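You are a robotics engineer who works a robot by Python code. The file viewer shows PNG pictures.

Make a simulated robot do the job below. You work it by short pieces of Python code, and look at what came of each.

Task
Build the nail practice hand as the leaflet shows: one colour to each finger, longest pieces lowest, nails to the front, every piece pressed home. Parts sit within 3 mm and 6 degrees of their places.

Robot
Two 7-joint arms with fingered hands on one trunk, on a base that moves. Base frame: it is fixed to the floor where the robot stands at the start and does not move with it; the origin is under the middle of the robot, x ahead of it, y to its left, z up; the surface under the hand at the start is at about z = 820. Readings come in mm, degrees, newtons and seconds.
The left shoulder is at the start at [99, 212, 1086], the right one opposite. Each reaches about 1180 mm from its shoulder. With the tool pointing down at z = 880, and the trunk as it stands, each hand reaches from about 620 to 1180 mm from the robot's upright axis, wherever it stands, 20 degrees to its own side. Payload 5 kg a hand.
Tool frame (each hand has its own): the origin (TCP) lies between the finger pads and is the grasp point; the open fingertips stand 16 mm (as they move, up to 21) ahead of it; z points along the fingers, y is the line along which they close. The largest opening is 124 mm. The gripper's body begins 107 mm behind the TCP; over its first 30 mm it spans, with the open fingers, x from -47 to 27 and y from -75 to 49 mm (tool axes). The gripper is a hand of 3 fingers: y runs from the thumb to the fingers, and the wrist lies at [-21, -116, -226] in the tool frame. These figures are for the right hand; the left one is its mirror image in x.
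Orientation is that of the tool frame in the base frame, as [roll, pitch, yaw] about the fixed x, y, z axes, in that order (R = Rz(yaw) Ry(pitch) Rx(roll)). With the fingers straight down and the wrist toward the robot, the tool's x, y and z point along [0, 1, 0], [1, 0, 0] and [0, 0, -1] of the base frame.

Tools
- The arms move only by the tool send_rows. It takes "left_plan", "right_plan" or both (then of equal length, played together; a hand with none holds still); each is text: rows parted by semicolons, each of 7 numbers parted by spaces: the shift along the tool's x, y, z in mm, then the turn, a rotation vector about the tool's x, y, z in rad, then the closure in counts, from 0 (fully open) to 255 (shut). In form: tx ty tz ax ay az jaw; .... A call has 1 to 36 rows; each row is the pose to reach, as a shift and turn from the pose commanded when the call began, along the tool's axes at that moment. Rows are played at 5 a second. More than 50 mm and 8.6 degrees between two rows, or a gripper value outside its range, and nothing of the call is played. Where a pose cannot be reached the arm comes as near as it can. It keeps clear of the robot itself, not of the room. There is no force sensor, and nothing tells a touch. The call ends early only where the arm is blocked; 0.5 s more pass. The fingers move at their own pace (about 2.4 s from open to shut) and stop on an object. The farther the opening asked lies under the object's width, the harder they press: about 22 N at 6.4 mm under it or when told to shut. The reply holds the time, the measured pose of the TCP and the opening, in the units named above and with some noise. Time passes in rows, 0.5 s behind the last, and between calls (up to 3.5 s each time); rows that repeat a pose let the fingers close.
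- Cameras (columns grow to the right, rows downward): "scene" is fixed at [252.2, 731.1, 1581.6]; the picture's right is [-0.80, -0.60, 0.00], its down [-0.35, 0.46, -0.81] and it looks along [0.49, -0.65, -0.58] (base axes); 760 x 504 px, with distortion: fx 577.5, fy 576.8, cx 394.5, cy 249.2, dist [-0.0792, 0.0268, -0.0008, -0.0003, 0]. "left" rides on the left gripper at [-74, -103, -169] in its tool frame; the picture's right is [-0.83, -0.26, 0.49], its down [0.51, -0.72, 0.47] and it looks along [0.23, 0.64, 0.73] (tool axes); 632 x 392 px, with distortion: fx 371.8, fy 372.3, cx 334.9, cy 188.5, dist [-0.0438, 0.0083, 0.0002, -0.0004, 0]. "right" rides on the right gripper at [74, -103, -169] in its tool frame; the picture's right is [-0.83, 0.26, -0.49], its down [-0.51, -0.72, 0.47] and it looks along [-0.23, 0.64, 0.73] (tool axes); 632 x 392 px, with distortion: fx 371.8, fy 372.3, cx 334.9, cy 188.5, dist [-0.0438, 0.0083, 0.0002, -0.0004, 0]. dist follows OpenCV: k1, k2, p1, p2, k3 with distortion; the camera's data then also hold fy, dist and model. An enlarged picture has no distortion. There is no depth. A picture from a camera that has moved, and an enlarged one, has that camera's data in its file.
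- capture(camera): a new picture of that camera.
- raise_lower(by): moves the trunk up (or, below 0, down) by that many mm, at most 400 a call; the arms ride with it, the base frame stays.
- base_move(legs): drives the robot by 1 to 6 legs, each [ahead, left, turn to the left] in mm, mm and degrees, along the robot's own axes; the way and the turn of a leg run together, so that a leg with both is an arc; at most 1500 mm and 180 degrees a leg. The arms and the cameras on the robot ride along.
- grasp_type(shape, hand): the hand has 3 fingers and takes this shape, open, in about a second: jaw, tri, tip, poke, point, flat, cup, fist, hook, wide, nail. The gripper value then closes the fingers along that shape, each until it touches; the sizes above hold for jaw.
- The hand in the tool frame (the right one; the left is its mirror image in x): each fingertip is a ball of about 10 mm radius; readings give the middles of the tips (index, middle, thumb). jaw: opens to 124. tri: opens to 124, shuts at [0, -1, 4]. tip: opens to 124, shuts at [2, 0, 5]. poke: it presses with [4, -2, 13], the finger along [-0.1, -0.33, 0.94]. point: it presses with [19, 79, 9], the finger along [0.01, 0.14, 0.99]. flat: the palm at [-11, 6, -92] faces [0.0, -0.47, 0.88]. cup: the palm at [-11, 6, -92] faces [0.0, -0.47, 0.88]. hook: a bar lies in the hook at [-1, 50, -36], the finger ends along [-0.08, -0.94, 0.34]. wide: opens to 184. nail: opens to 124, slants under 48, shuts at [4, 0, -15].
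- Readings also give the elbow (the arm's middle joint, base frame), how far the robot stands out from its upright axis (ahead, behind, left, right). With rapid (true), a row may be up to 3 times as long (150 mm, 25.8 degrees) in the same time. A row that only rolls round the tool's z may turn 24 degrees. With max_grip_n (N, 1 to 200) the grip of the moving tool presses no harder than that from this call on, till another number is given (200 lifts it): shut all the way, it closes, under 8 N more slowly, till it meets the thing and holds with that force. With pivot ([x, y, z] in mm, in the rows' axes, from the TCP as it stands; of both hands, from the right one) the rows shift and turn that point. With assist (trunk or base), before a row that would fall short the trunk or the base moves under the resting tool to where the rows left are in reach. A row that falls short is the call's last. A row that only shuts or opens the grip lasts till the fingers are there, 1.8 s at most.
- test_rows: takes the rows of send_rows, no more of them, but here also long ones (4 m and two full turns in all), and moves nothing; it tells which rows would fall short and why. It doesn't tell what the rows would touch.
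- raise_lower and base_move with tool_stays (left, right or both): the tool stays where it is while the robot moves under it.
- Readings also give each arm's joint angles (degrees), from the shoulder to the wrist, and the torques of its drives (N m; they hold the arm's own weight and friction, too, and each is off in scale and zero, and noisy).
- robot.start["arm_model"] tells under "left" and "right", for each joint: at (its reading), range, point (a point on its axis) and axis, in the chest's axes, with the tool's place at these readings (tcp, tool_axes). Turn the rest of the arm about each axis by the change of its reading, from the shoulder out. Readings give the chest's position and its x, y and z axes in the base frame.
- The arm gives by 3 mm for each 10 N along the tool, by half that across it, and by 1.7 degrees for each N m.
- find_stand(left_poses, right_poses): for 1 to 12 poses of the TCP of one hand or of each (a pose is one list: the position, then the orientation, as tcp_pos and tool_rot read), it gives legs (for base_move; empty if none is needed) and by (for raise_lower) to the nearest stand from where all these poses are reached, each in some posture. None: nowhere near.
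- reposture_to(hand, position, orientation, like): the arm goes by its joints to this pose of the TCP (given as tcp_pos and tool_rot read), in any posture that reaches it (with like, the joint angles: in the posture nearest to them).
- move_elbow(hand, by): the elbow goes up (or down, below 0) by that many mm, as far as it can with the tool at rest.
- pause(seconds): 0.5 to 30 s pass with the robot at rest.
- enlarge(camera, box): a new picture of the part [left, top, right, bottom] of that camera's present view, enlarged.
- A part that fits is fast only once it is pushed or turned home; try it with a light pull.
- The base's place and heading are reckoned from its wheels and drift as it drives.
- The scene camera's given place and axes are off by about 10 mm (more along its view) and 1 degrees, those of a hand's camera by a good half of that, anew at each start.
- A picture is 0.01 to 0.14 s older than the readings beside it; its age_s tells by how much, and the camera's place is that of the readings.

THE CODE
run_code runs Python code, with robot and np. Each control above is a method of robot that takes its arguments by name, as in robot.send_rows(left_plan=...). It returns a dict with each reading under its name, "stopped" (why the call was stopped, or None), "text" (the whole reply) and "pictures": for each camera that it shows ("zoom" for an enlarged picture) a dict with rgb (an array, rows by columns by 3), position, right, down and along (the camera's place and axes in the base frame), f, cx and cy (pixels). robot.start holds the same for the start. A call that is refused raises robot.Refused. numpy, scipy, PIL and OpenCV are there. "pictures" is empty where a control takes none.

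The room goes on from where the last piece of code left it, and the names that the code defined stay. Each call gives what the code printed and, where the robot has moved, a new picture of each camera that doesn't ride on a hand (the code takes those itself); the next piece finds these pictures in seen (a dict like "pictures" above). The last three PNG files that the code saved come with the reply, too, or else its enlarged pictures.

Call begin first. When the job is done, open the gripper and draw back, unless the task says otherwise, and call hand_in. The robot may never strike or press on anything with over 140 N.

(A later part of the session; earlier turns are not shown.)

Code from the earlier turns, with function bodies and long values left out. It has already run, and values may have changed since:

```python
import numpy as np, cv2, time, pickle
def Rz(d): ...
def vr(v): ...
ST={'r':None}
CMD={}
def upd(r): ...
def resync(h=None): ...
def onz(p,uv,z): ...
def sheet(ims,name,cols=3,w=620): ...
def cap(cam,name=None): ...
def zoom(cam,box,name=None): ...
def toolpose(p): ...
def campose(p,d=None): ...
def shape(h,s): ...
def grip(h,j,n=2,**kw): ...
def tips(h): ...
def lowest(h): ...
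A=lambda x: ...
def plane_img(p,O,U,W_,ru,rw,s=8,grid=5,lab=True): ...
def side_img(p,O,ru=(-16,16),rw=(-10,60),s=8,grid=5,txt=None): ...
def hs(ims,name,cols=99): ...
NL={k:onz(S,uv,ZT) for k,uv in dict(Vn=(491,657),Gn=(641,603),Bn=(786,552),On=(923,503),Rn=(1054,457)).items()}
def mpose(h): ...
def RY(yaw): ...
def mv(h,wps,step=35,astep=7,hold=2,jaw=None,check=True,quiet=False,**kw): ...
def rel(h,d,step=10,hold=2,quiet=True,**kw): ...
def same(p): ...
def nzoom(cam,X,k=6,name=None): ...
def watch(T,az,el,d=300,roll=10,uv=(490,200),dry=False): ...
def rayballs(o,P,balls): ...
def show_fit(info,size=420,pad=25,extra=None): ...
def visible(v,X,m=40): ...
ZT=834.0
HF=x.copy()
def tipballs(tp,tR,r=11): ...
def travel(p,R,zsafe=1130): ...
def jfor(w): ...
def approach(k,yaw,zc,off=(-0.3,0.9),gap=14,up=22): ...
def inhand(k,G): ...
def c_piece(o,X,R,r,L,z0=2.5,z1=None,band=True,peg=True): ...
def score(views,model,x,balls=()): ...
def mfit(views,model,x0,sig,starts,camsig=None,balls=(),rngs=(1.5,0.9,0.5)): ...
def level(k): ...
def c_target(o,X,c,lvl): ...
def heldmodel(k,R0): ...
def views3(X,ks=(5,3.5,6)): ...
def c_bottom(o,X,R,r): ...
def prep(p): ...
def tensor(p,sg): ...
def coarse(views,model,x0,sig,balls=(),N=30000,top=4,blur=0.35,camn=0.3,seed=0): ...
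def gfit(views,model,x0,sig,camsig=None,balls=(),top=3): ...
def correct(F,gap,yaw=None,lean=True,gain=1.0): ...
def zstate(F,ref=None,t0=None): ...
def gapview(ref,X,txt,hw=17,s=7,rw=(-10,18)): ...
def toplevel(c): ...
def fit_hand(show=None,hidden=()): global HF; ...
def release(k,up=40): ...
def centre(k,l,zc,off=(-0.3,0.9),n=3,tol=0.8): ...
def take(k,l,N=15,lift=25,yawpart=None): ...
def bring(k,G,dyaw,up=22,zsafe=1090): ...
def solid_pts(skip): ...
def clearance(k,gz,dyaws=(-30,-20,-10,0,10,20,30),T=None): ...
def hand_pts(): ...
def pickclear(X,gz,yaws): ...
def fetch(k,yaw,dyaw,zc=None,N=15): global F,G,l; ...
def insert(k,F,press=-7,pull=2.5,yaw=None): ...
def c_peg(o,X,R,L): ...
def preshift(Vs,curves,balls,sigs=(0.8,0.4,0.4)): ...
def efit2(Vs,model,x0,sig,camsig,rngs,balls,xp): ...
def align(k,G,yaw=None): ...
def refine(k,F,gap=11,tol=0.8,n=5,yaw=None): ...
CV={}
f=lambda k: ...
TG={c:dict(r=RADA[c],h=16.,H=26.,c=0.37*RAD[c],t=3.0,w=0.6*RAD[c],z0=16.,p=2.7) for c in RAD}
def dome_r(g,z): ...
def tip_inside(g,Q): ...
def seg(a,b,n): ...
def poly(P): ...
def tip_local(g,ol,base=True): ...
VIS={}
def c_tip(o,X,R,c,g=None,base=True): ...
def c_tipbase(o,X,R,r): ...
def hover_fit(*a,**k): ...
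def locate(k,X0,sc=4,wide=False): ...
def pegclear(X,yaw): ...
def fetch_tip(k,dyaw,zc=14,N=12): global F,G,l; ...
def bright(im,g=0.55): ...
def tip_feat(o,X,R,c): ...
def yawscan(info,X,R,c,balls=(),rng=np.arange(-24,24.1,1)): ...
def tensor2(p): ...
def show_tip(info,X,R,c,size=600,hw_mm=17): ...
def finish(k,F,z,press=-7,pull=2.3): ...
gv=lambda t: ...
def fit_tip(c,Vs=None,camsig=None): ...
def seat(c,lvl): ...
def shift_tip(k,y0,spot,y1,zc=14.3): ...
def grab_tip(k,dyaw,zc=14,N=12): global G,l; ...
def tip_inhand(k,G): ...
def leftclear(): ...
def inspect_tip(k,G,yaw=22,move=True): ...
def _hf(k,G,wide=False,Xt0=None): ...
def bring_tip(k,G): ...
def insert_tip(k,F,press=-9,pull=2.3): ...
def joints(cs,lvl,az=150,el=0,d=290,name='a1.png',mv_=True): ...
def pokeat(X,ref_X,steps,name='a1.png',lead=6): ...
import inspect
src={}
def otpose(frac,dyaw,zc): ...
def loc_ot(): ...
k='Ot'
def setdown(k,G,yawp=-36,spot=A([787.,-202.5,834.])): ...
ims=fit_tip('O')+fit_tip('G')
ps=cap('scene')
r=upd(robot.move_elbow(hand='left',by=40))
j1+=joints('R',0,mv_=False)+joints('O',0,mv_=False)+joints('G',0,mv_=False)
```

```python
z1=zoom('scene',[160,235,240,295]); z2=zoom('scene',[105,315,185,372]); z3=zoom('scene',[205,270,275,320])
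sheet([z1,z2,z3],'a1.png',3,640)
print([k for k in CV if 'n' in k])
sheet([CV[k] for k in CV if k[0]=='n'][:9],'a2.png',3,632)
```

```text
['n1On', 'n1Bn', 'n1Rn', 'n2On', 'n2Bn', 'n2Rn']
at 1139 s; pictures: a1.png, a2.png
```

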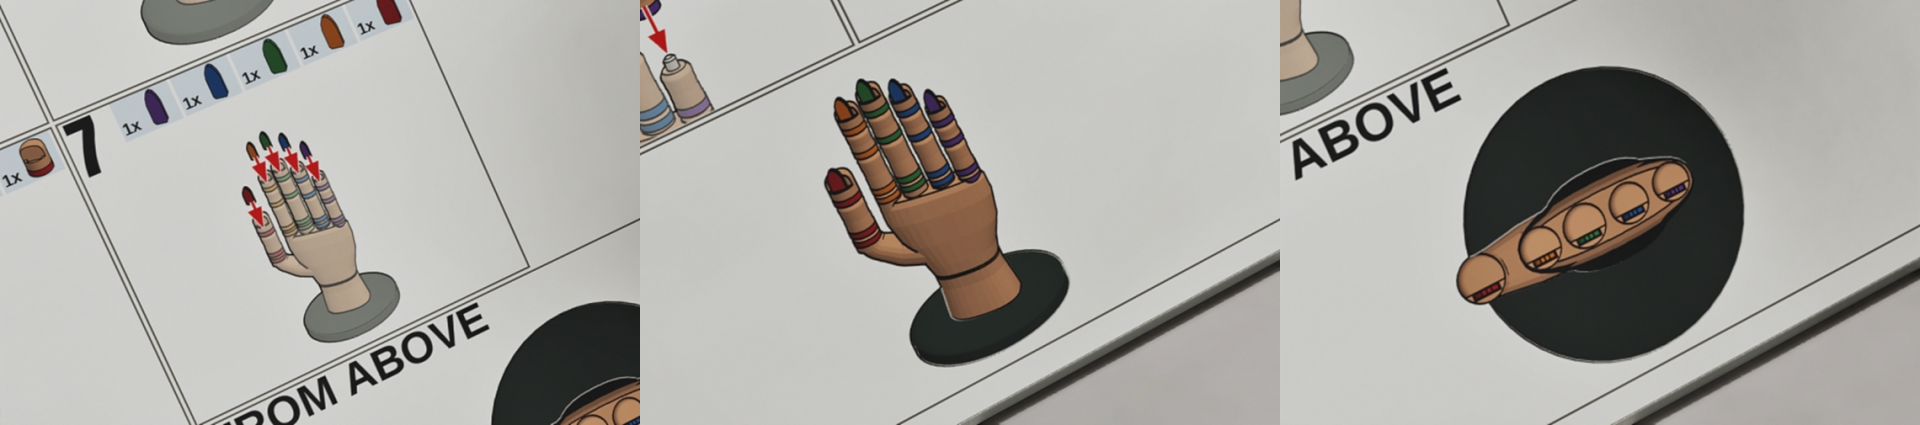

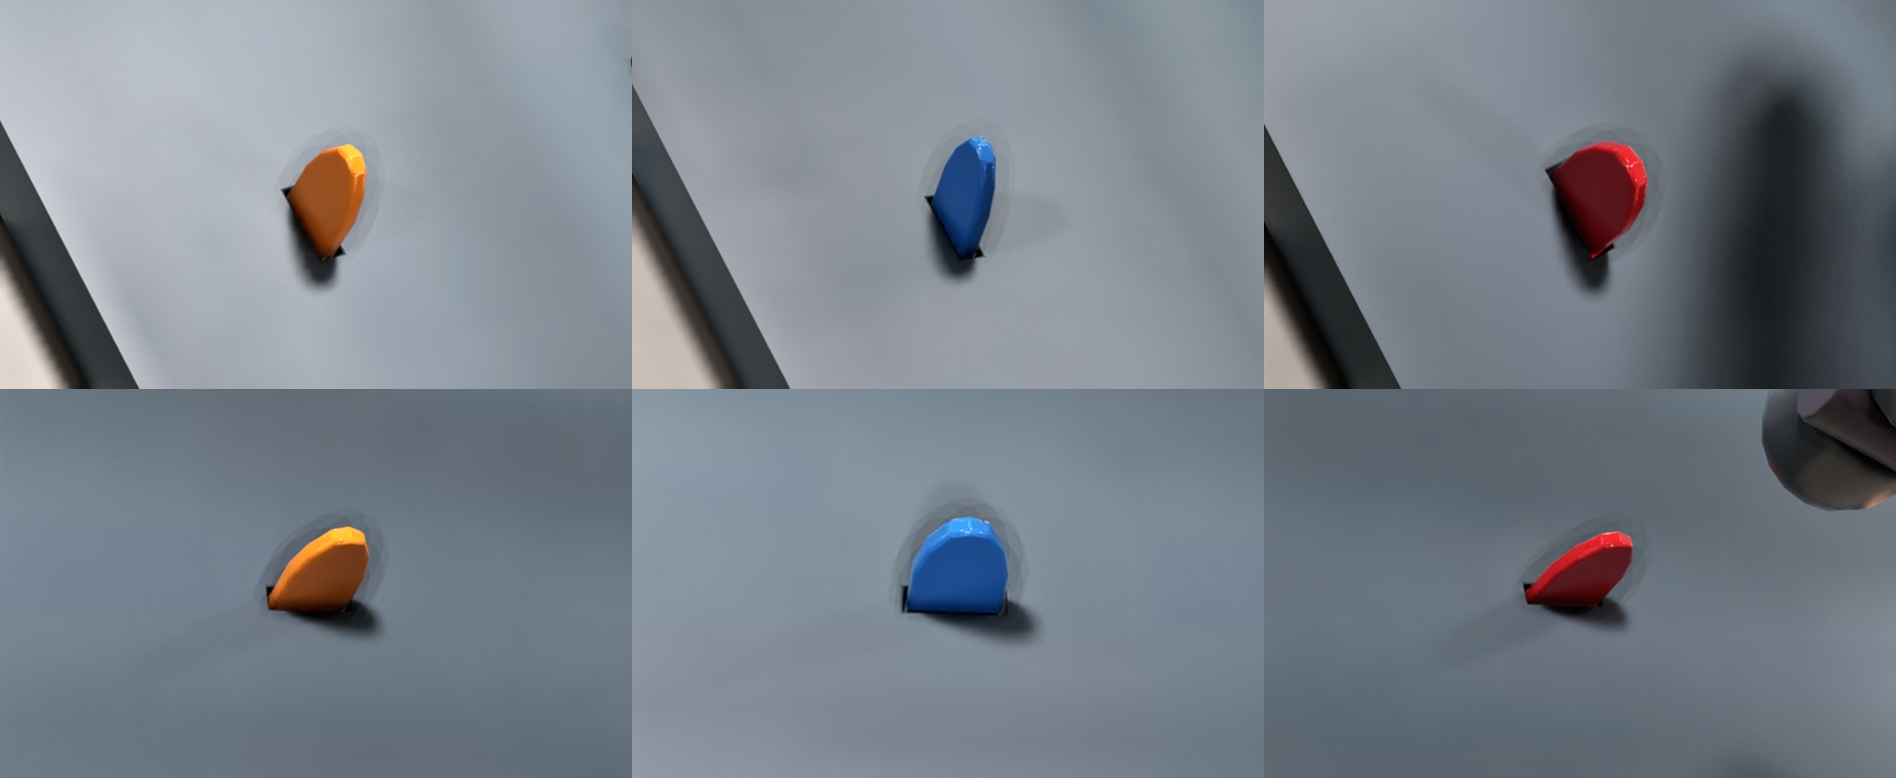

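```python
watch(A([640,60,1075]),118,8,300,20,dry=True)
p0=CMD['right'][0]
mv('right',[([p0[0],p0[1],1160],None),([655,215,1160],RY(32))],quiet=True,hold=0)
watch(A([655,215,1160]),122,2,300,20); print(leftclear(),lowest('left'))
out=[]
for s in ('tip','nail'):
    shape('right',s)
    for j in (200,235,255):
        w=grip('right',j,5,max_grip_n=5); print(s,j,w,tips('right').tolist())
        tp,tR=mpose('right'); z=nzoom('left',tp+[0,0,5],4.5)
        out.append(bright(plane_img(z,tp,-tR[:,1],-tR[:,2],(-32,32),(-22,30),9,5),0.7))
sheet(out,'a1.png',3,576)
```

```text
[ 672.38  199.   1079.94] [127.06  10.15  34.76] [ 67.  63. -36. 108. 136. -25. -53.] 0 28 [243, 263, 233, 257, 256, 264, 271, 239, 239, 196, 177, 159, 141, 201, 252]
(155, 71) [316, 335, 301, 322, 314, 320, 324, 294, 288, 227, 191, 155, 118, 185, 243]
tip 200 27.9 [[1.9, 22.3, 4.9], [-12.9, -3.6, -57.2], [0.6, -24.3, 3.7]]
tip 235 11.3 [[3.7, 14.5, 5.1], [-12.9, -3.6, -57.2], [0.4, -16.4, 2.6]]
tip 255 0.0 [[3.8, 7.7, 6.3], [-12.8, -4.6, -68.1], [-0.2, -7.9, 3.2]]
nail 200 27.7 [[4.2, 24.8, -14.1], [-12.9, -3.8, -55.6], [2.6, -25.3, -16.3]]
nail 235 9.7 [[4.5, 14.7, -14.0], [-13.1, -4.9, -56.0], [2.3, -16.3, -16.5]]
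nail 255 0.1 [[7.0, 6.8, -13.8], [-13.1, -3.0, -67.9], [3.0, -9.2, -16.6]]
at 1158 s; pictures: scene, a1.png
```

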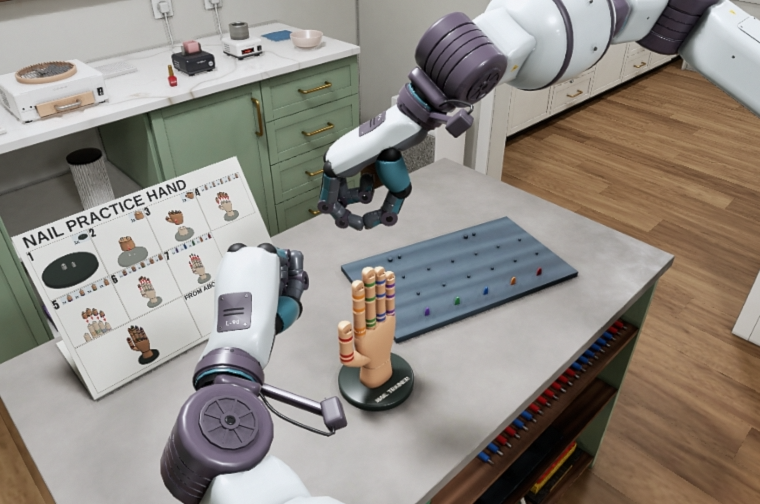

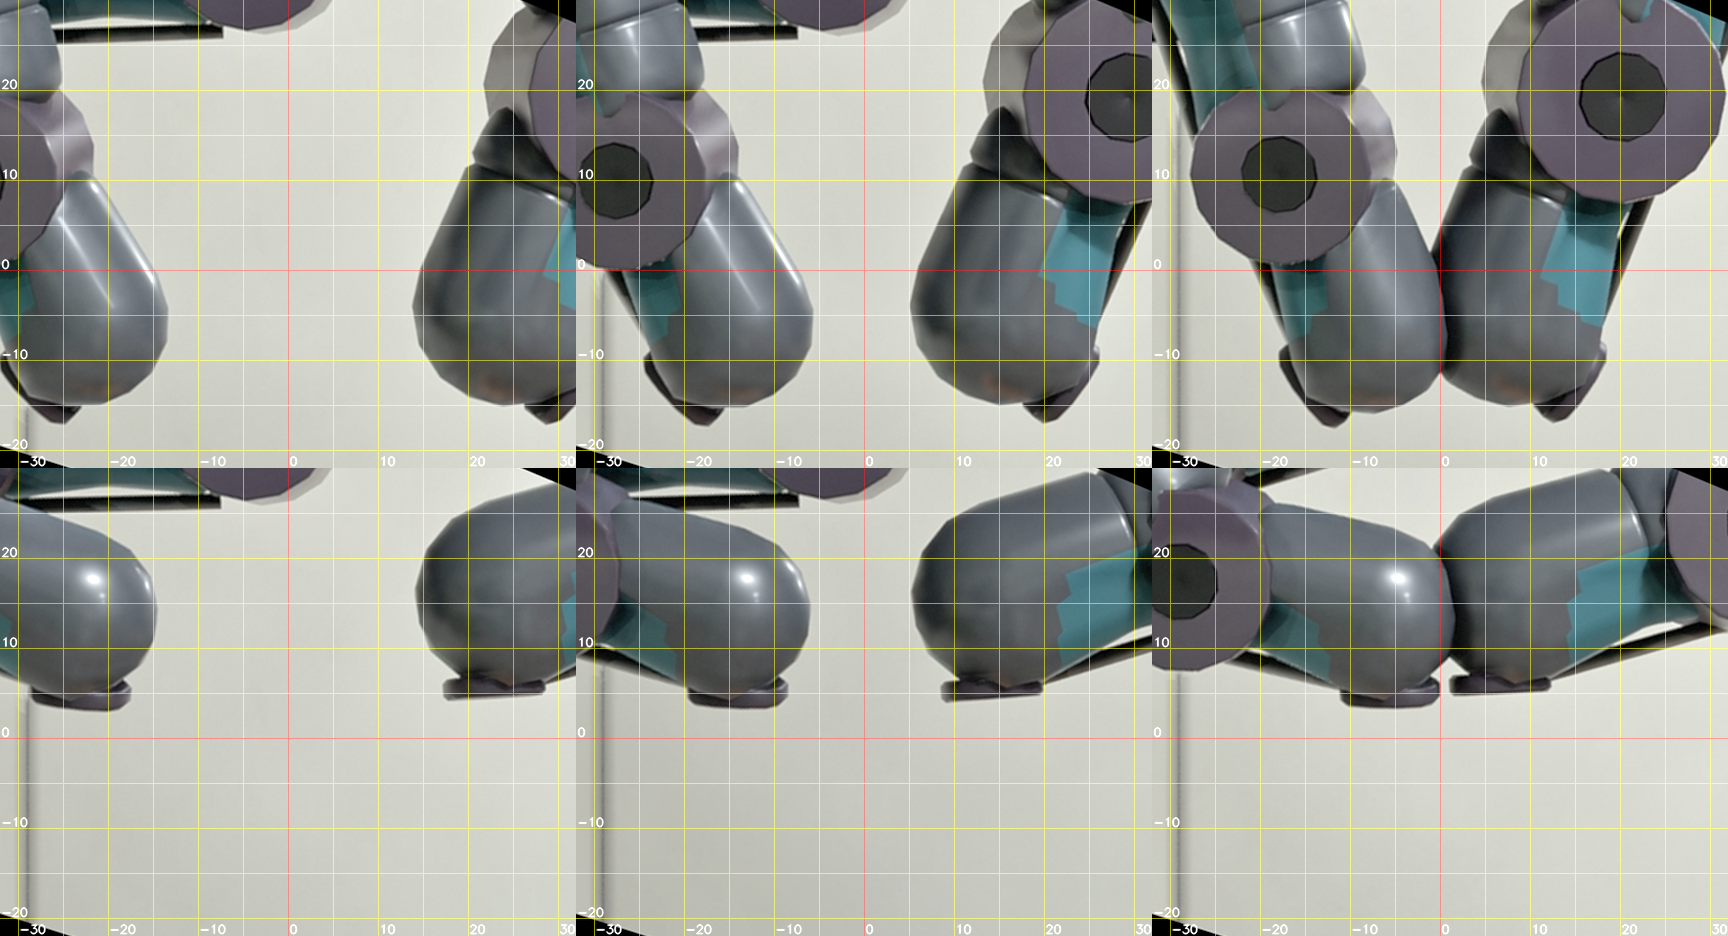

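```python
shape('right','tip'); grip('right',200,3)
def nail_views(names,tag):
    out=[]
    for n in names:
        z=nzoom('right',NL[n]+[0,0,9],6); z['cp']=campose(z); CV[tag+n]=z
        print(n,(z['cp'][0]-NL[n]).round())
        out.append(bright(plane_img(z,A([NL[n][0],NL[n][1],ZT])+Rz(-26.5)@[-1.25,0,0],Rz(-26.5)@[0,-1,0],[0,0,1],(-11,11),(-4,26),16,2),0.75))
    return out
travel(A([610,-175,900]),RY(-26.5),1160)
o1=nail_views(['Vn','Gn','Bn','On'],'m1')
mv('right',[([560,-280,900],RY(-26.5))],quiet=True,hold=3)
o1+=nail_views(['Rn'],'m1')
hs(o1,'a1.png')
o2=[]
for n in NL:
    z=nzoom('scene',NL[n]+[0,0,9],6); CV['s'+n]=z
    o2.append(bright(plane_img(z,A([NL[n][0],NL[n][1],ZT])+Rz(-26.5)@[-1.25,0,0],Rz(-26.5)@[0,-1,0],[0,0,1],(-11,11),(-4,26),16,2),0.75))
hs(o2,'a2.png')
```

```text
Vn [-142.  -52.  235.]
Gn [-111.   11.  235.]
Bn [-79.  74. 235.]
On [-48. 137. 235.]
Rn [-65.  93. 237.]
at 1168 s; pictures: scene, a1.png, a2.png
```

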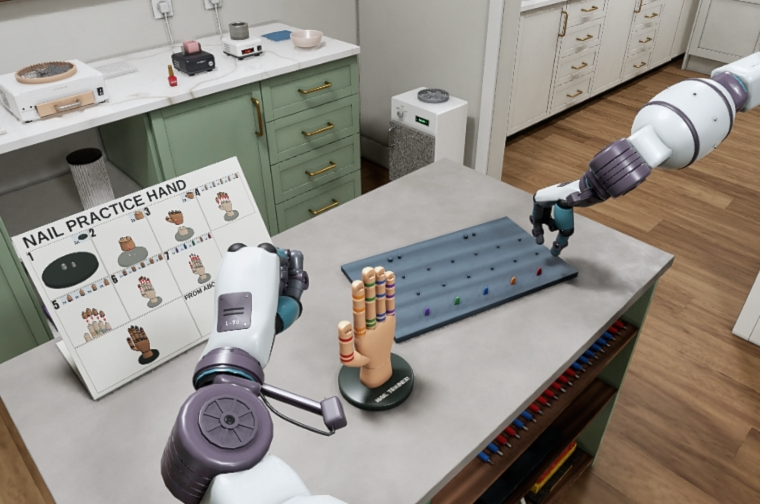

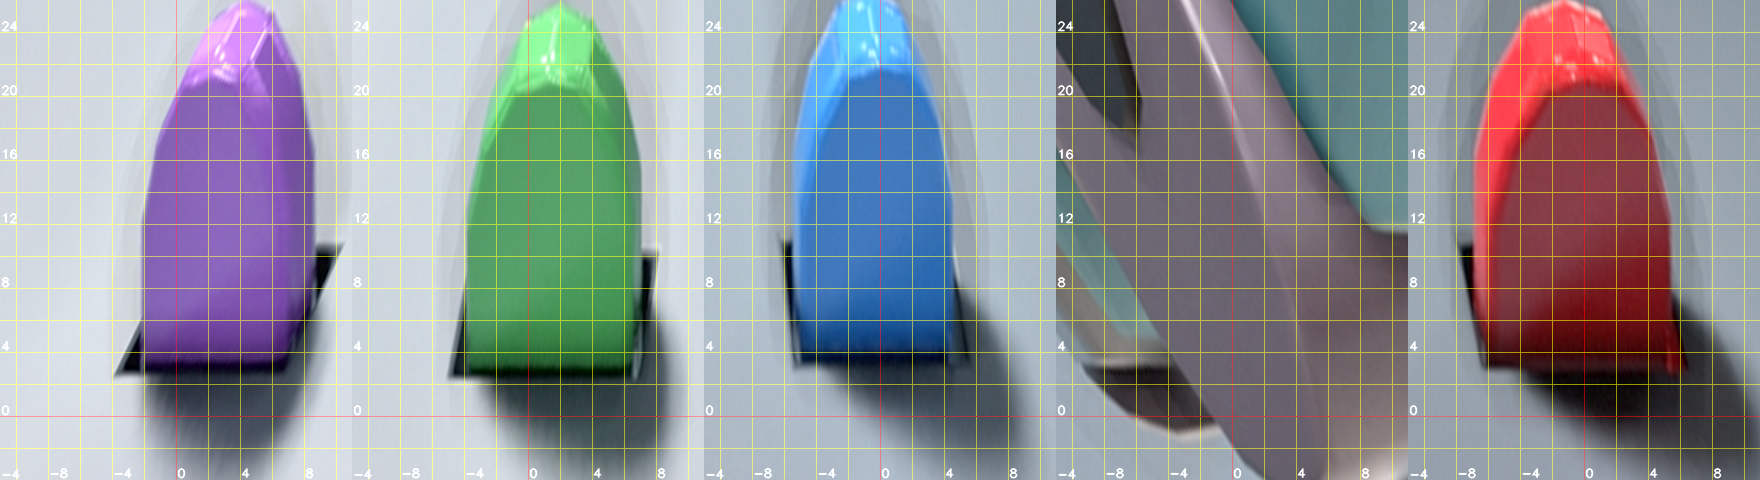

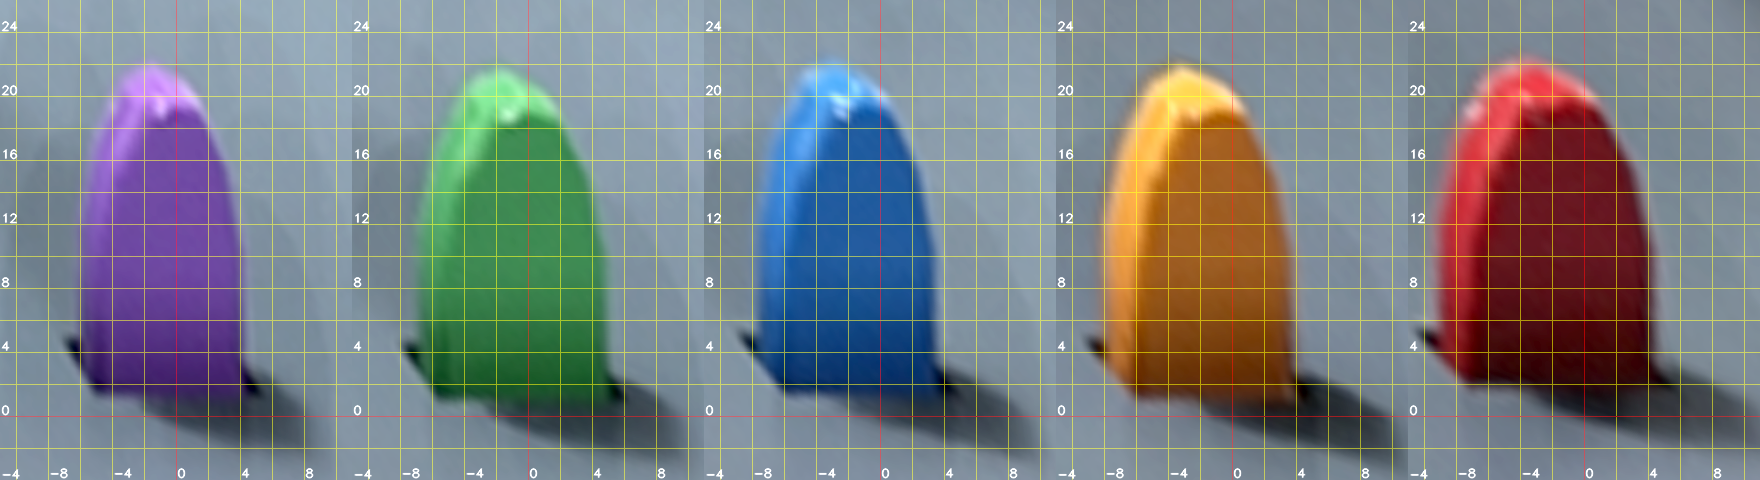

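```python
open('lib35.py','w').write('''
def nail_outline(a,b,L,n=26,ns=9):
    th=np.linspace(0.03,np.pi-0.03,n); y=a*np.cos(th); z=-b+b*np.sin(th)
    N=np.c_[np.cos(th)/a,np.sin(th)/b]; N/=np.linalg.norm(N,axis=1)[:,None]
    zs=np.linspace(-L,-b,ns+2)[1:-1]
    P=np.vstack([np.c_[y,z],np.c_[a+0*zs,zs],np.c_[-a+0*zs,zs]]); N=np.vstack([N,np.tile([1.,0],(ns,1)),np.tile([-1.,0],(ns,1))])
    return P,N
def c_nail(o,X,R,g,L=None,bottom=False,key=None):
    L=g['L'] if L is None else L
    P,N=nail_outline(g['a'],g['b'],L)
    if bottom:
        ys=np.linspace(-g['a'],g['a'],14)[1:-1]; P=np.vstack([P,np.c_[ys,-L+0*ys]]); N=np.vstack([N,np.tile([0,-1.],(12,1))])
    ol=R.T@(o-X); Ps=[];Ts=[];M=[]
    for s in (-1,1):
        Q=np.c_[s*g['T']/2+0*P[:,0],P]; d=ol-Q; d/=np.linalg.norm(d,axis=1)[:,None]
        face=s*d[:,0]>0; rim=(d[:,1:]*N).sum(1)
        M.append((face&(rim<0.05))|(~face&(rim>0.08))|(face&(rim>0.25)&g.get('inner',False)))
        Ps.append(Q); Ts.append(np.c_[0*P[:,0],-N[:,1],N[:,0]])
    kk=('nail',key,bottom,tuple(np.round(o,3)))
    if kk not in VIS: VIS[kk]=np.concatenate(M)
    m=VIS[kk]
    return X+np.vstack(Ps)[m]@R.T,np.vstack(Ts)[m]@R.T
''')
exec(open('lib35.py').read())
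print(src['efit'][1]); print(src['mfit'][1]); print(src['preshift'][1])
NG={c:dict(a=TG[c]['w']-0.3,b=10.,T=2.5,L=22.) for c in 'VBGOR'}
NTOP={}
out=[]
for n in ['Vn','Gn','Bn','On','Rn']:
    Vs=[CV[t+n] for t in ('m1','n1','n2','s') if t+n in CV and t+n!='m1On']
    for i,p in enumerate(Vs): p['key']=i
    c=n[0]; VIS.clear()
    def model(x,o,p):
        g=dict(NG[c]); g.update(a=x[3],b=x[4],T=x[5]); return c_nail(o,x[:3],Rz(-26.5),g,L=16.5)
    x0=np.r_[NL[n][0]+1.5,NL[n][1]-1.2,ZT+18,NG[c]['a'],10,2.5]
    d=coarse(Vs,model,x0,[1.5,1.5,1.2,.1,.3,.1],N=8000,top=1)[0]
    x,cov,info=efit2(Vs,model,x0+d,[2,2,2,.5,2,.5],[.6]*(len(Vs)-1)+[.4],(0.9,0.6,0.45),(),x0)
    print(n,x,np.sqrt(np.diag(cov))[:6],[int(f['inl'].sum()) for f in info]); NTOP[n]=x[:3]
    out+=show_fit(info,300)
sheet(out,'a1.png',6,300)
```

```text
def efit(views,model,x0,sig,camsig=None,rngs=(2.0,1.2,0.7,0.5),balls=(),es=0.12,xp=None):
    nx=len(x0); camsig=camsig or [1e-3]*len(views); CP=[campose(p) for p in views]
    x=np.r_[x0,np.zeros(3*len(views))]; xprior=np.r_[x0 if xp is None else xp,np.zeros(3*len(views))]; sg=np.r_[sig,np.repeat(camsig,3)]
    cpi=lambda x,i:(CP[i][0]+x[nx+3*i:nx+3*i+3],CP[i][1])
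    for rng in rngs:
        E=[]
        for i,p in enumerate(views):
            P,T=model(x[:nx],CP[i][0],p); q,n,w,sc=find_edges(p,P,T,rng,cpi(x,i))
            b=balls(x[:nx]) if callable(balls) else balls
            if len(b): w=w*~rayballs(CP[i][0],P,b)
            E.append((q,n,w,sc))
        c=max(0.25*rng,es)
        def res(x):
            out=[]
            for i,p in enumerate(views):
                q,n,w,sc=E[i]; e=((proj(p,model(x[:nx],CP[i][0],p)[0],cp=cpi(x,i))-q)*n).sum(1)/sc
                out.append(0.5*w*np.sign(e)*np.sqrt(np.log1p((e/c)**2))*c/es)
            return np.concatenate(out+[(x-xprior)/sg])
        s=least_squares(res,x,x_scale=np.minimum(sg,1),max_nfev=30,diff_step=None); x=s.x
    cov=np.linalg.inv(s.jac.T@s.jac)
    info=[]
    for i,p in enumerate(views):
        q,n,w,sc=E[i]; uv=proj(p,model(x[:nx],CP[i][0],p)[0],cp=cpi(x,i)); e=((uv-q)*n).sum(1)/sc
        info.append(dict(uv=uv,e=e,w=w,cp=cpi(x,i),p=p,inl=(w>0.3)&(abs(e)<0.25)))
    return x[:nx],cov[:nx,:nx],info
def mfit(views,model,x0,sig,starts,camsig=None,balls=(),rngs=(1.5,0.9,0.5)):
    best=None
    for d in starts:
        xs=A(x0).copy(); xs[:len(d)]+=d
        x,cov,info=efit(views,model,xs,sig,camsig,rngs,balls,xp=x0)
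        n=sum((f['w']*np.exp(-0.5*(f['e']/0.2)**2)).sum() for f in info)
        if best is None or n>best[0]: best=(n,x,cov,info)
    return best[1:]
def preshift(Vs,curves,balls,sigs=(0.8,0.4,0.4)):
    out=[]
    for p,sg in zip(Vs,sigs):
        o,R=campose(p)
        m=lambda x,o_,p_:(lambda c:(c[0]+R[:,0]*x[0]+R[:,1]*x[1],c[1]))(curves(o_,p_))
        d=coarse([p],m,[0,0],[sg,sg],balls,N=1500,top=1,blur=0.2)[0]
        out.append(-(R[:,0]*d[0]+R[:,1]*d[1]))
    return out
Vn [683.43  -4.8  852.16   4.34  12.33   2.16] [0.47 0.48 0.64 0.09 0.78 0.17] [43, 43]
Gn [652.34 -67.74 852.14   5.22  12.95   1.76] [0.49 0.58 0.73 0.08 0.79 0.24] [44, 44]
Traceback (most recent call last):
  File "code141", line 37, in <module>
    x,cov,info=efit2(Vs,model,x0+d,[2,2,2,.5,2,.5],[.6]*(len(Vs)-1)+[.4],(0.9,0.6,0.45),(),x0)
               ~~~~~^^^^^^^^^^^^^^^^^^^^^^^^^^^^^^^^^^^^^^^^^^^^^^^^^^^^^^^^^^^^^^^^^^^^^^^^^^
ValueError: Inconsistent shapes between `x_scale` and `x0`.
at 1168 s; pictures: none, as the robot has not moved
```

```python
_ps=preshift
def preshift(Vs,curves,balls,sigs=None): return _ps(Vs,curves,balls,(0.8,)+(0.4,)*8 if sigs is None else sigs)
out=[]
for n in ['Vn','Gn','Bn','On','Rn']:
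    Vs=[CV[t+n] for t in ('m1','n1','n2','s') if t+n in CV and t+n!='m1On']
    for i,p in enumerate(Vs): p['key']=i
    c=n[0]; VIS.clear()
    def model(x,o,p):
        g=dict(NG[c]); g.update(a=x[3],b=x[4],T=x[5],inner=True); return c_nail(o,x[:3],Rz(-26.5),g,L=16.5)
    x0=np.r_[NL[n][0]+1.2,NL[n][1]-1.2,ZT+18,NG[c]['a']-0.3,12,2.4]
    d=coarse(Vs,model,x0,[1.5,1.5,1.2,.1,.3,.1],N=8000,top=1)[0]
    x,cov,info=efit2(Vs,model,x0+d,[2,2,2,.5,2,.5],[.6]*(len(Vs)-1)+[.4],(0.9,0.6,0.45),(),x0)
    print(n,x,np.sqrt(np.diag(cov))[:6],[int(f['inl'].sum()) for f in info]); NTOP[n]=x[:3]
    out+=show_fit(info,300)
sheet(out,'a1.png',6,300)
```

```text
Vn [683.36  -4.86 852.14   4.24  12.28   2.38] [0.47 0.48 0.63 0.05 0.71 0.08] [59, 56]
Gn [652.14 -67.61 852.04   5.05  12.89   2.36] [0.48 0.57 0.73 0.06 0.77 0.1 ] [57, 59]
Bn [ 621.1  -131.13  851.48    4.5    12.38    2.33] [0.36 0.37 0.54 0.04 0.6  0.06] [54, 66, 41, 59]
On [ 589.4  -193.51  851.9     4.68   12.68    2.4 ] [0.38 0.49 0.59 0.04 0.67 0.07] [66, 66, 54]
Rn [ 558.24 -255.97  852.      5.46   11.64    2.34] [0.34 0.52 0.63 0.05 0.58 0.06] [48, 45, 68, 61]
at 1168 s; pictures: a1.png
```

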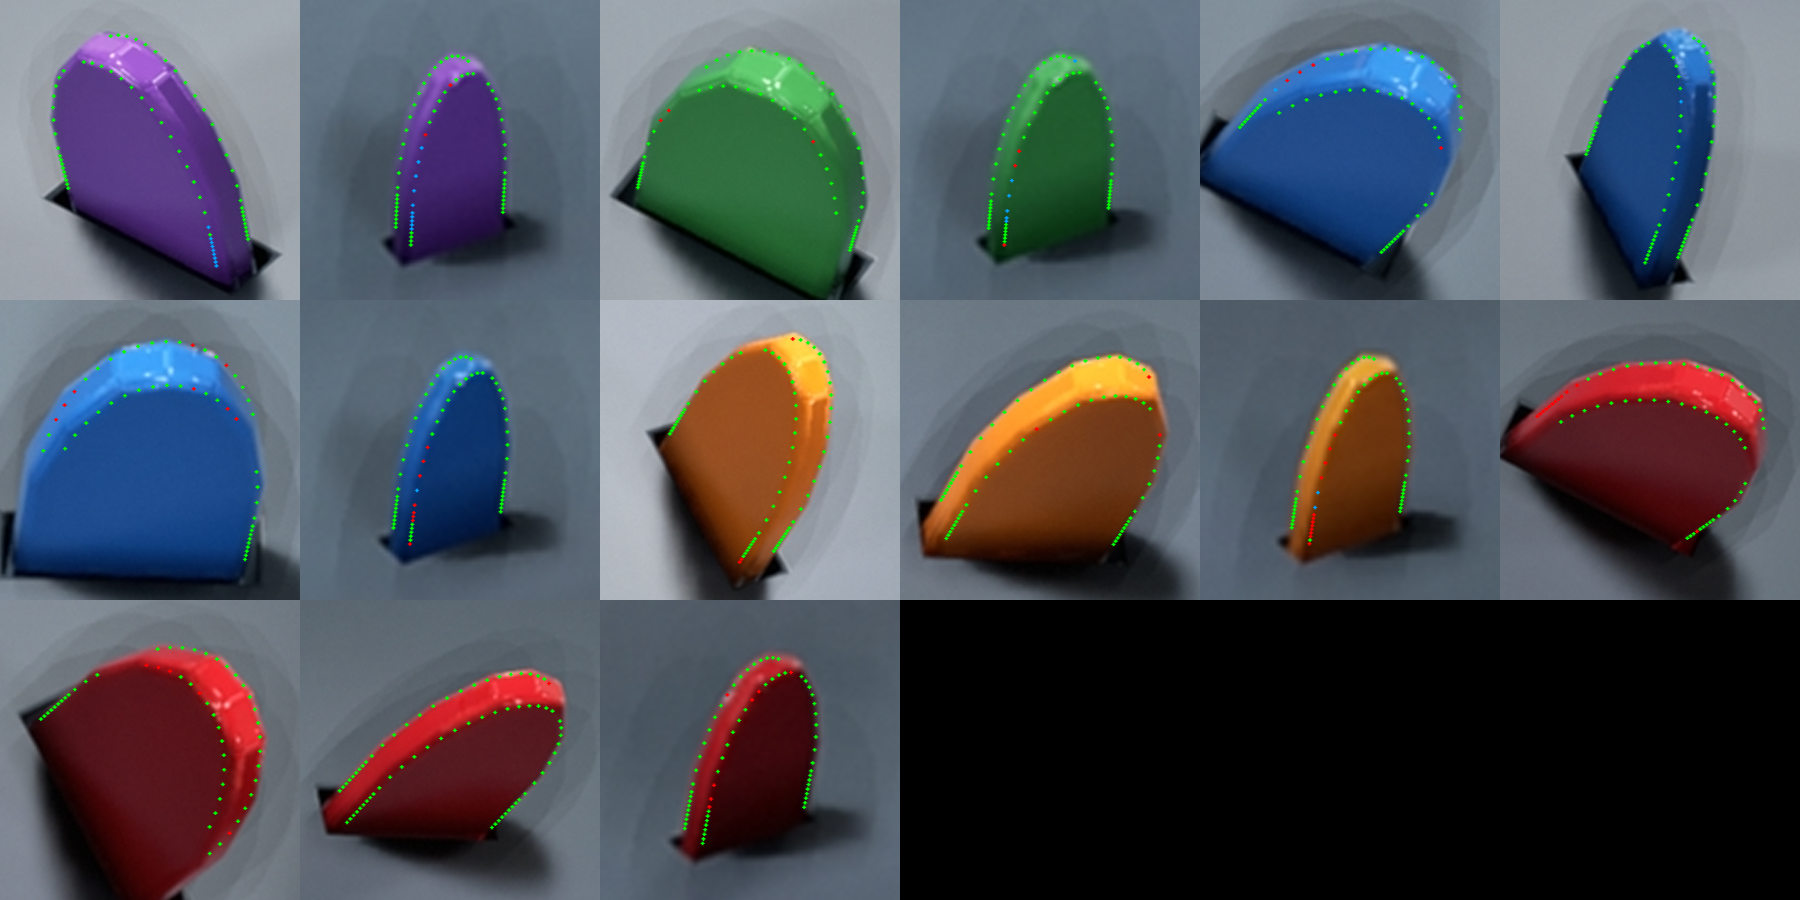

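```python
for c,a in zip('VBGOR',(4.3,4.55,5.0,4.7,5.5)): NG[c].update(a=a,b=12.3,T=2.4,inner=True)
for n in NTOP: NTOP[n][2]=852.0
open('lib36.py','w').write('''
def nballs(tp,tR,r=10.5):
    B=[]
    for t in tips('right'):
        if t[2]<-40: continue
        s=np.sign(t[1])
        for d in (0,7,14,21,28): B.append((tp+tR@(t+[0,s*d*0.95,-d*0.25]),r+(2.5 if d>14 else 0)))
        B.append((tp+tR@(t+[0,-s*3,9.5]),4.5))
    return B
def locate_nail(n,scene=False):
    X0=NTOP[n]; Vs=[nzoom('right',X0-[0,0,8],6)]; tp,tR=toolpose(Vs[0]); VIS.clear(); B=nballs(tp,tR)
    model=lambda x,o,p:c_nail(o,x,Rz(-26.5),NG[n[0]],L=17)
    x,cov,info=gfit(Vs,model,X0,[1.2,1.2,0.02],None,B,top=2)
    l=tR.T@(x-tp); print('seen',x-X0,'top in tool',l,'inl',info[0]['inl'].sum())
    return l,info
''')
exec(open('lib36.py').read())
rel('right',[0,0,20]); shape('right','nail'); w=grip('right',222,6,max_grip_n=6); print(w,tips('right').tolist())
NP=A([3.3,-0.6,-8.7]); n='Gn'; R=RY(-26.5)
print(pickclear(NTOP[n],-8.7,[-26.5]),pickclear(NTOP['Vn'],-8.7,[-26.5]))
travel(NTOP[n]-R@NP+[0,0,16],R)
l,info=locate_nail(n)
sheet(show_fit(info,600)+[nzoom('scene',NTOP[n],6),nzoom('right',NTOP[n],4)],'a1.png',3,600)
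```

```text
16.6 [[5.1, 18.3, -15.4], [-13.3, -5.0, -56.2], [2.9, -19.2, -17.2]]
{-26.5: (90, 27, 0)} {-26.5: (21, 29, 0)}
seen [-1.15 -0.71 -0.  ] top in tool [1.69 0.63 7.19] inl 28
at 1178 s; pictures: scene, a1.png
```

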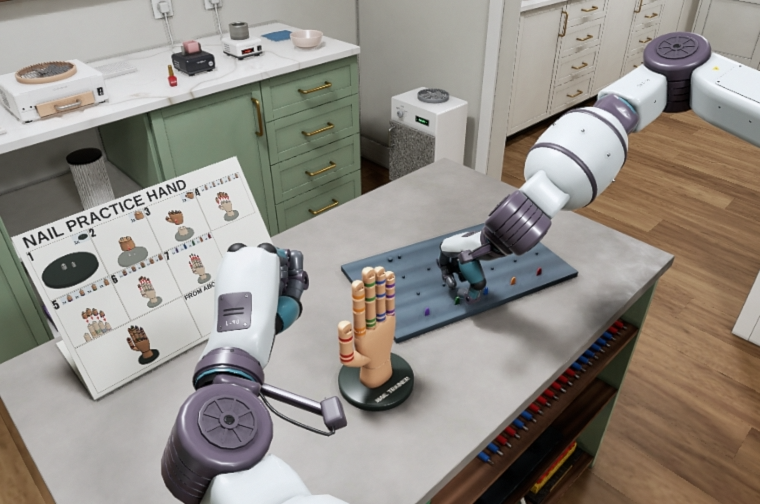

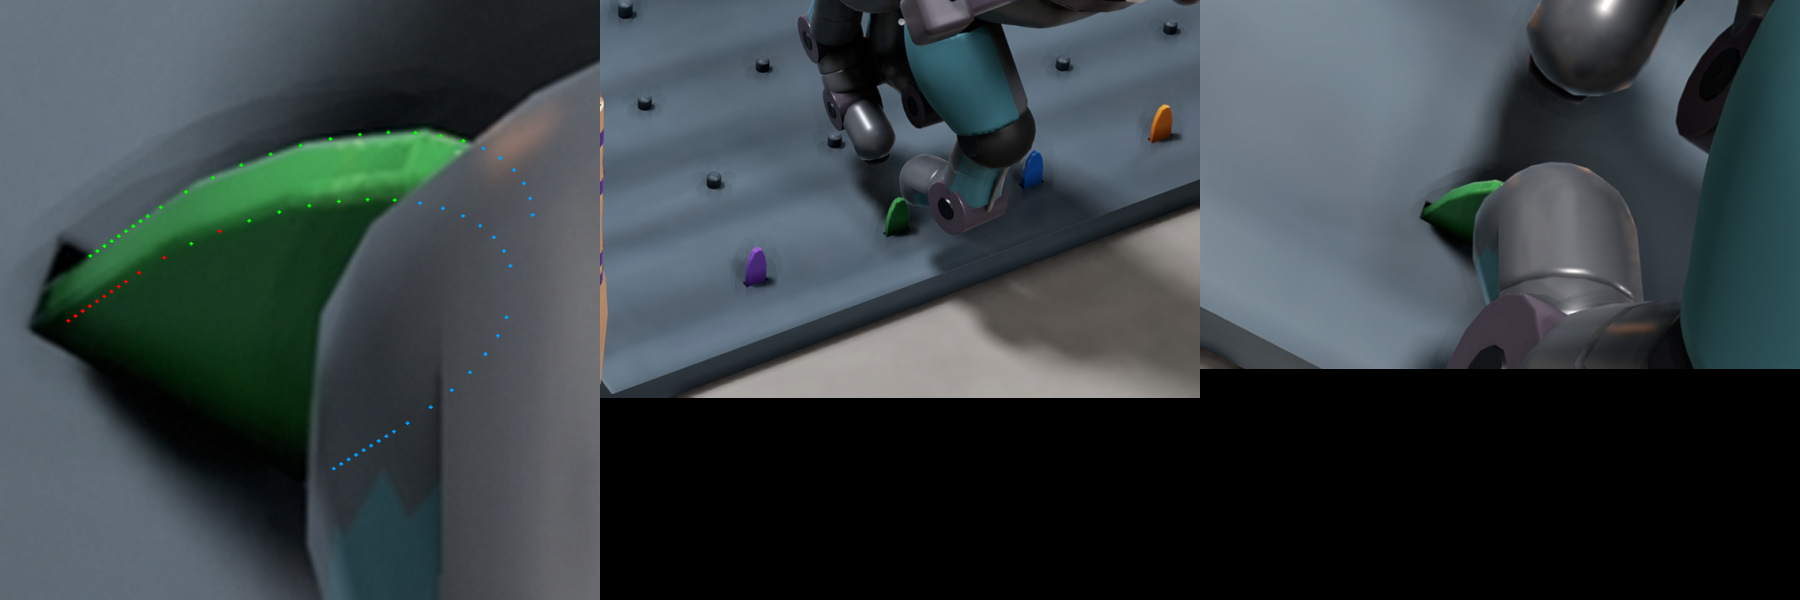

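```python
def nail_centre(n,l,NP,nit=4,tol=0.6):
    for i in range(nit):
        d=l-NP
        if np.linalg.norm(d[:2])<tol and abs(d[2])<0.7: break
        rel('right',CMD['right'][1]@(d*[0.8,0.8,0.9 if abs(d[2])>5 else 0.7]),step=4,hold=3)
        l,info=locate_nail(n)
    return l,info
l,info=nail_centre(n,l,NP)
sv=lambda t:bright(side_img(nzoom('scene',NTOP[n],6),NTOP[n],(-25,25),(-25,25),10,0,t),0.7)
ims=[sv('open')]
sheet(show_fit(info,600)+ims+[nzoom('right',NTOP[n],4)],'a1.png',3,600)
print(mpose('right')[0]-CMD['right'][0])
```

```text
seen [-0.07 -0.59  0.  ] top in tool [ 2.38 -0.71 -6.59] inl 30
seen [ 0.03 -0.45  0.  ] top in tool [ 3.18  0.01 -8.82] inl 38
seen [ 0.   -0.45  0.  ] top in tool [ 3.17 -0.01 -8.77] inl 37
seen [-0.46 -0.81  0.  ] top in tool [ 3.72 -1.22 -8.  ] inl 35
[-0.77  1.36  0.34]
at 1182 s; pictures: scene, a1.png
```

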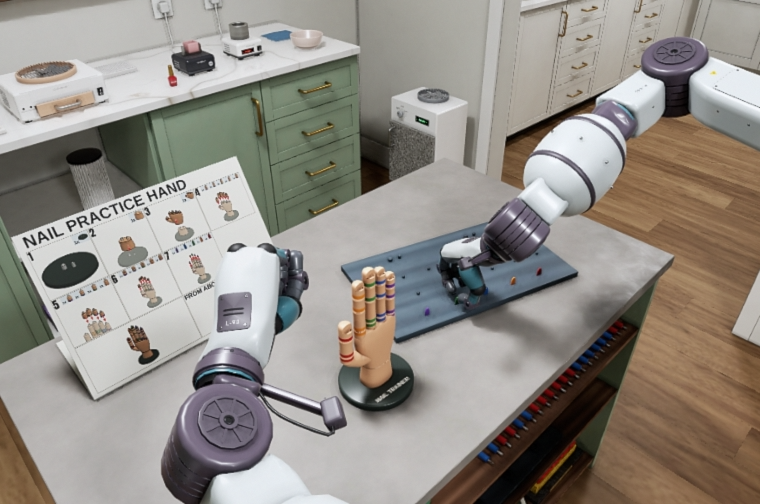

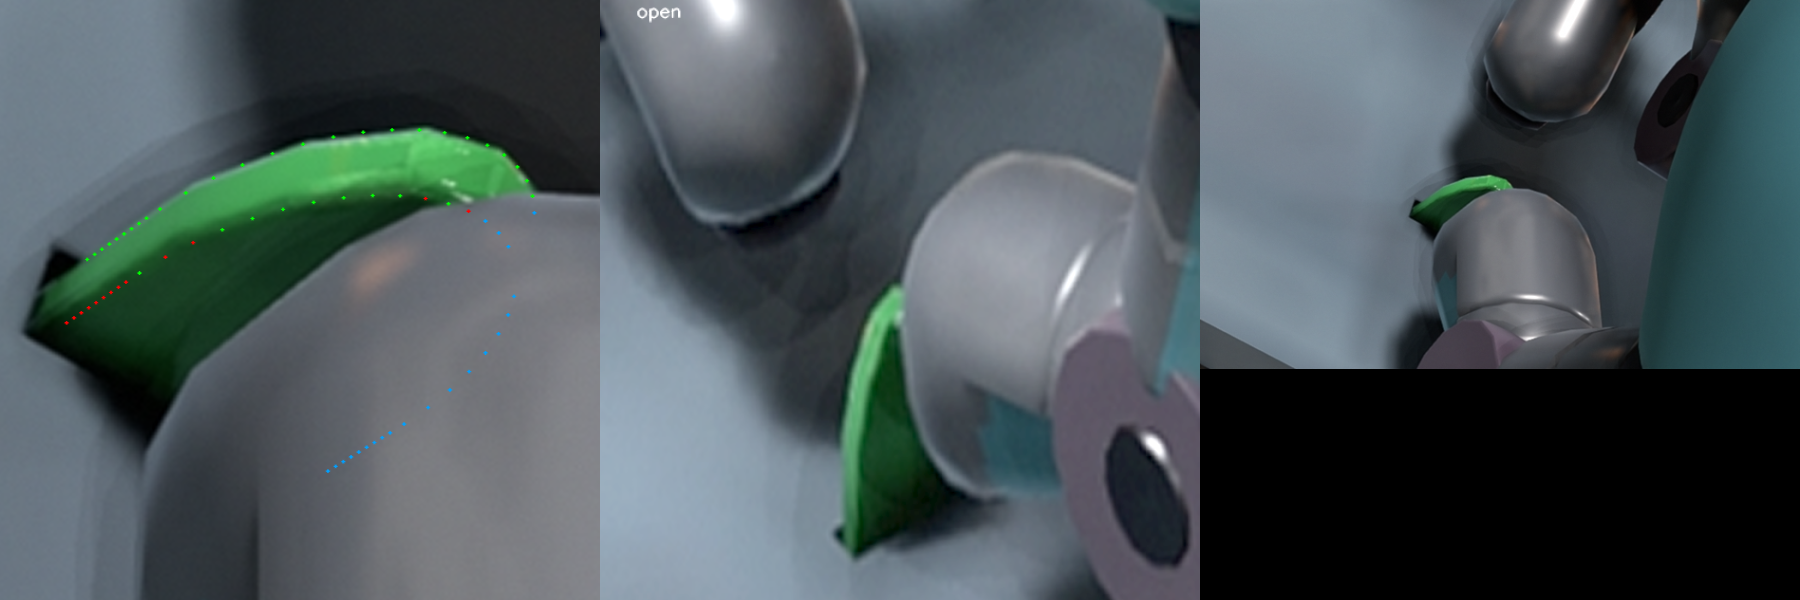

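```python
z0=nzoom('right',NTOP[n]-[0,0,6],6); s0=nzoom('scene',NTOP[n],6)
w=grip('right',255,6,max_grip_n=10); print(w,tips('right').tolist())
z1=same(z0); ims=[bright(z0['rgb'],0.7),bright(z1['rgb'],0.7),sv('shut')]
rel('right',[0,0,2.0],step=1,hold=3); z2=same(z0); print(ST['r']['right_grip_width'],tips('right').tolist(),mpose('right')[0])
ims+=[bright(z2['rgb'],0.7),sv('up2')]
sheet(ims,'a1.png',3,632)
```

```text
0.0 [[5.7, 7.1, -14.3], [-12.1, -5.3, -67.1], [3.5, -10.8, -16.1]]
0.0 [[5.7, 7.1, -14.3], [-13.0, -4.2, -70.4], [3.5, -10.8, -16.1]] [651.97 -71.7  845.81]
at 1186 s; pictures: scene, a1.png
```

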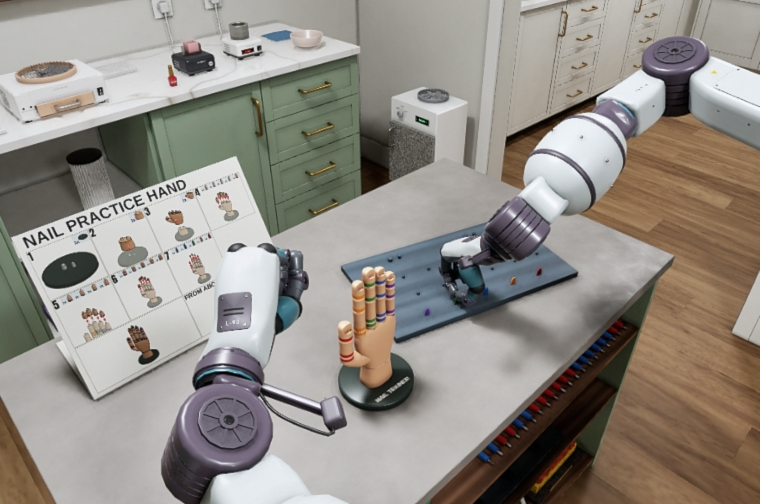

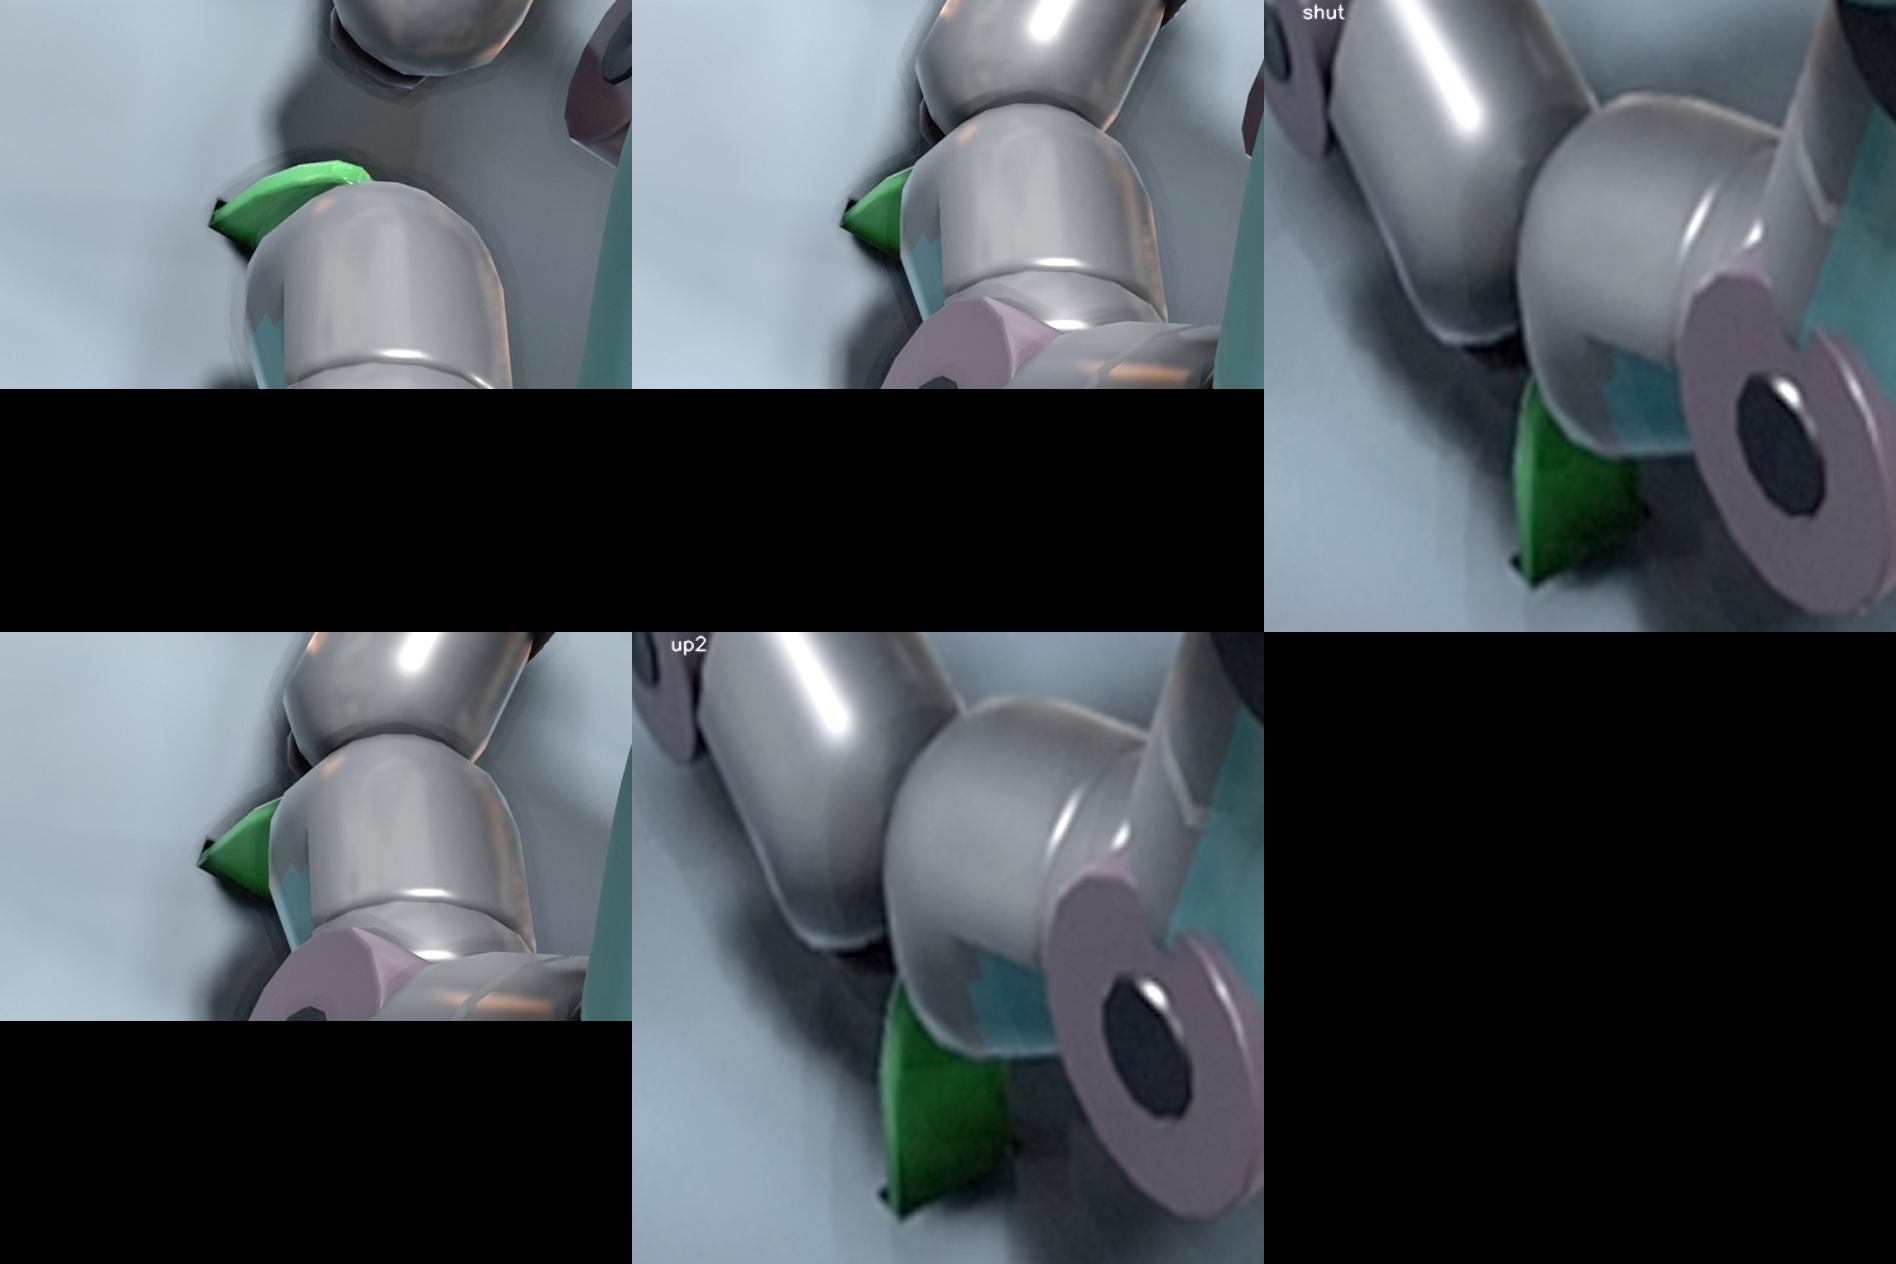

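```python
sv=lambda t:bright(side_img(nzoom('scene',NTOP[n],6),NTOP[n],(-14,14),(-23,17),10,5,t),0.7)
ims=[];im2=[]
for i in range(5):
    rel('right',[0,0,2.0],step=1,hold=3); ims.append(sv('%.1f'%(mpose('right')[0][2]-843.9))); im2.append(bright(same(z0)['rgb'][100:380,120:400],0.7))
print(ST['r']['right_grip_width'],tips('right').tolist())
hs(ims,'a1.png'); hs(im2,'a2.png')
```

```text
0.0 [[5.7, 7.1, -14.3], [-13.1, -3.1, -70.8], [3.5, -10.8, -16.1]]
at 1191 s; pictures: scene, a1.png, a2.png
```

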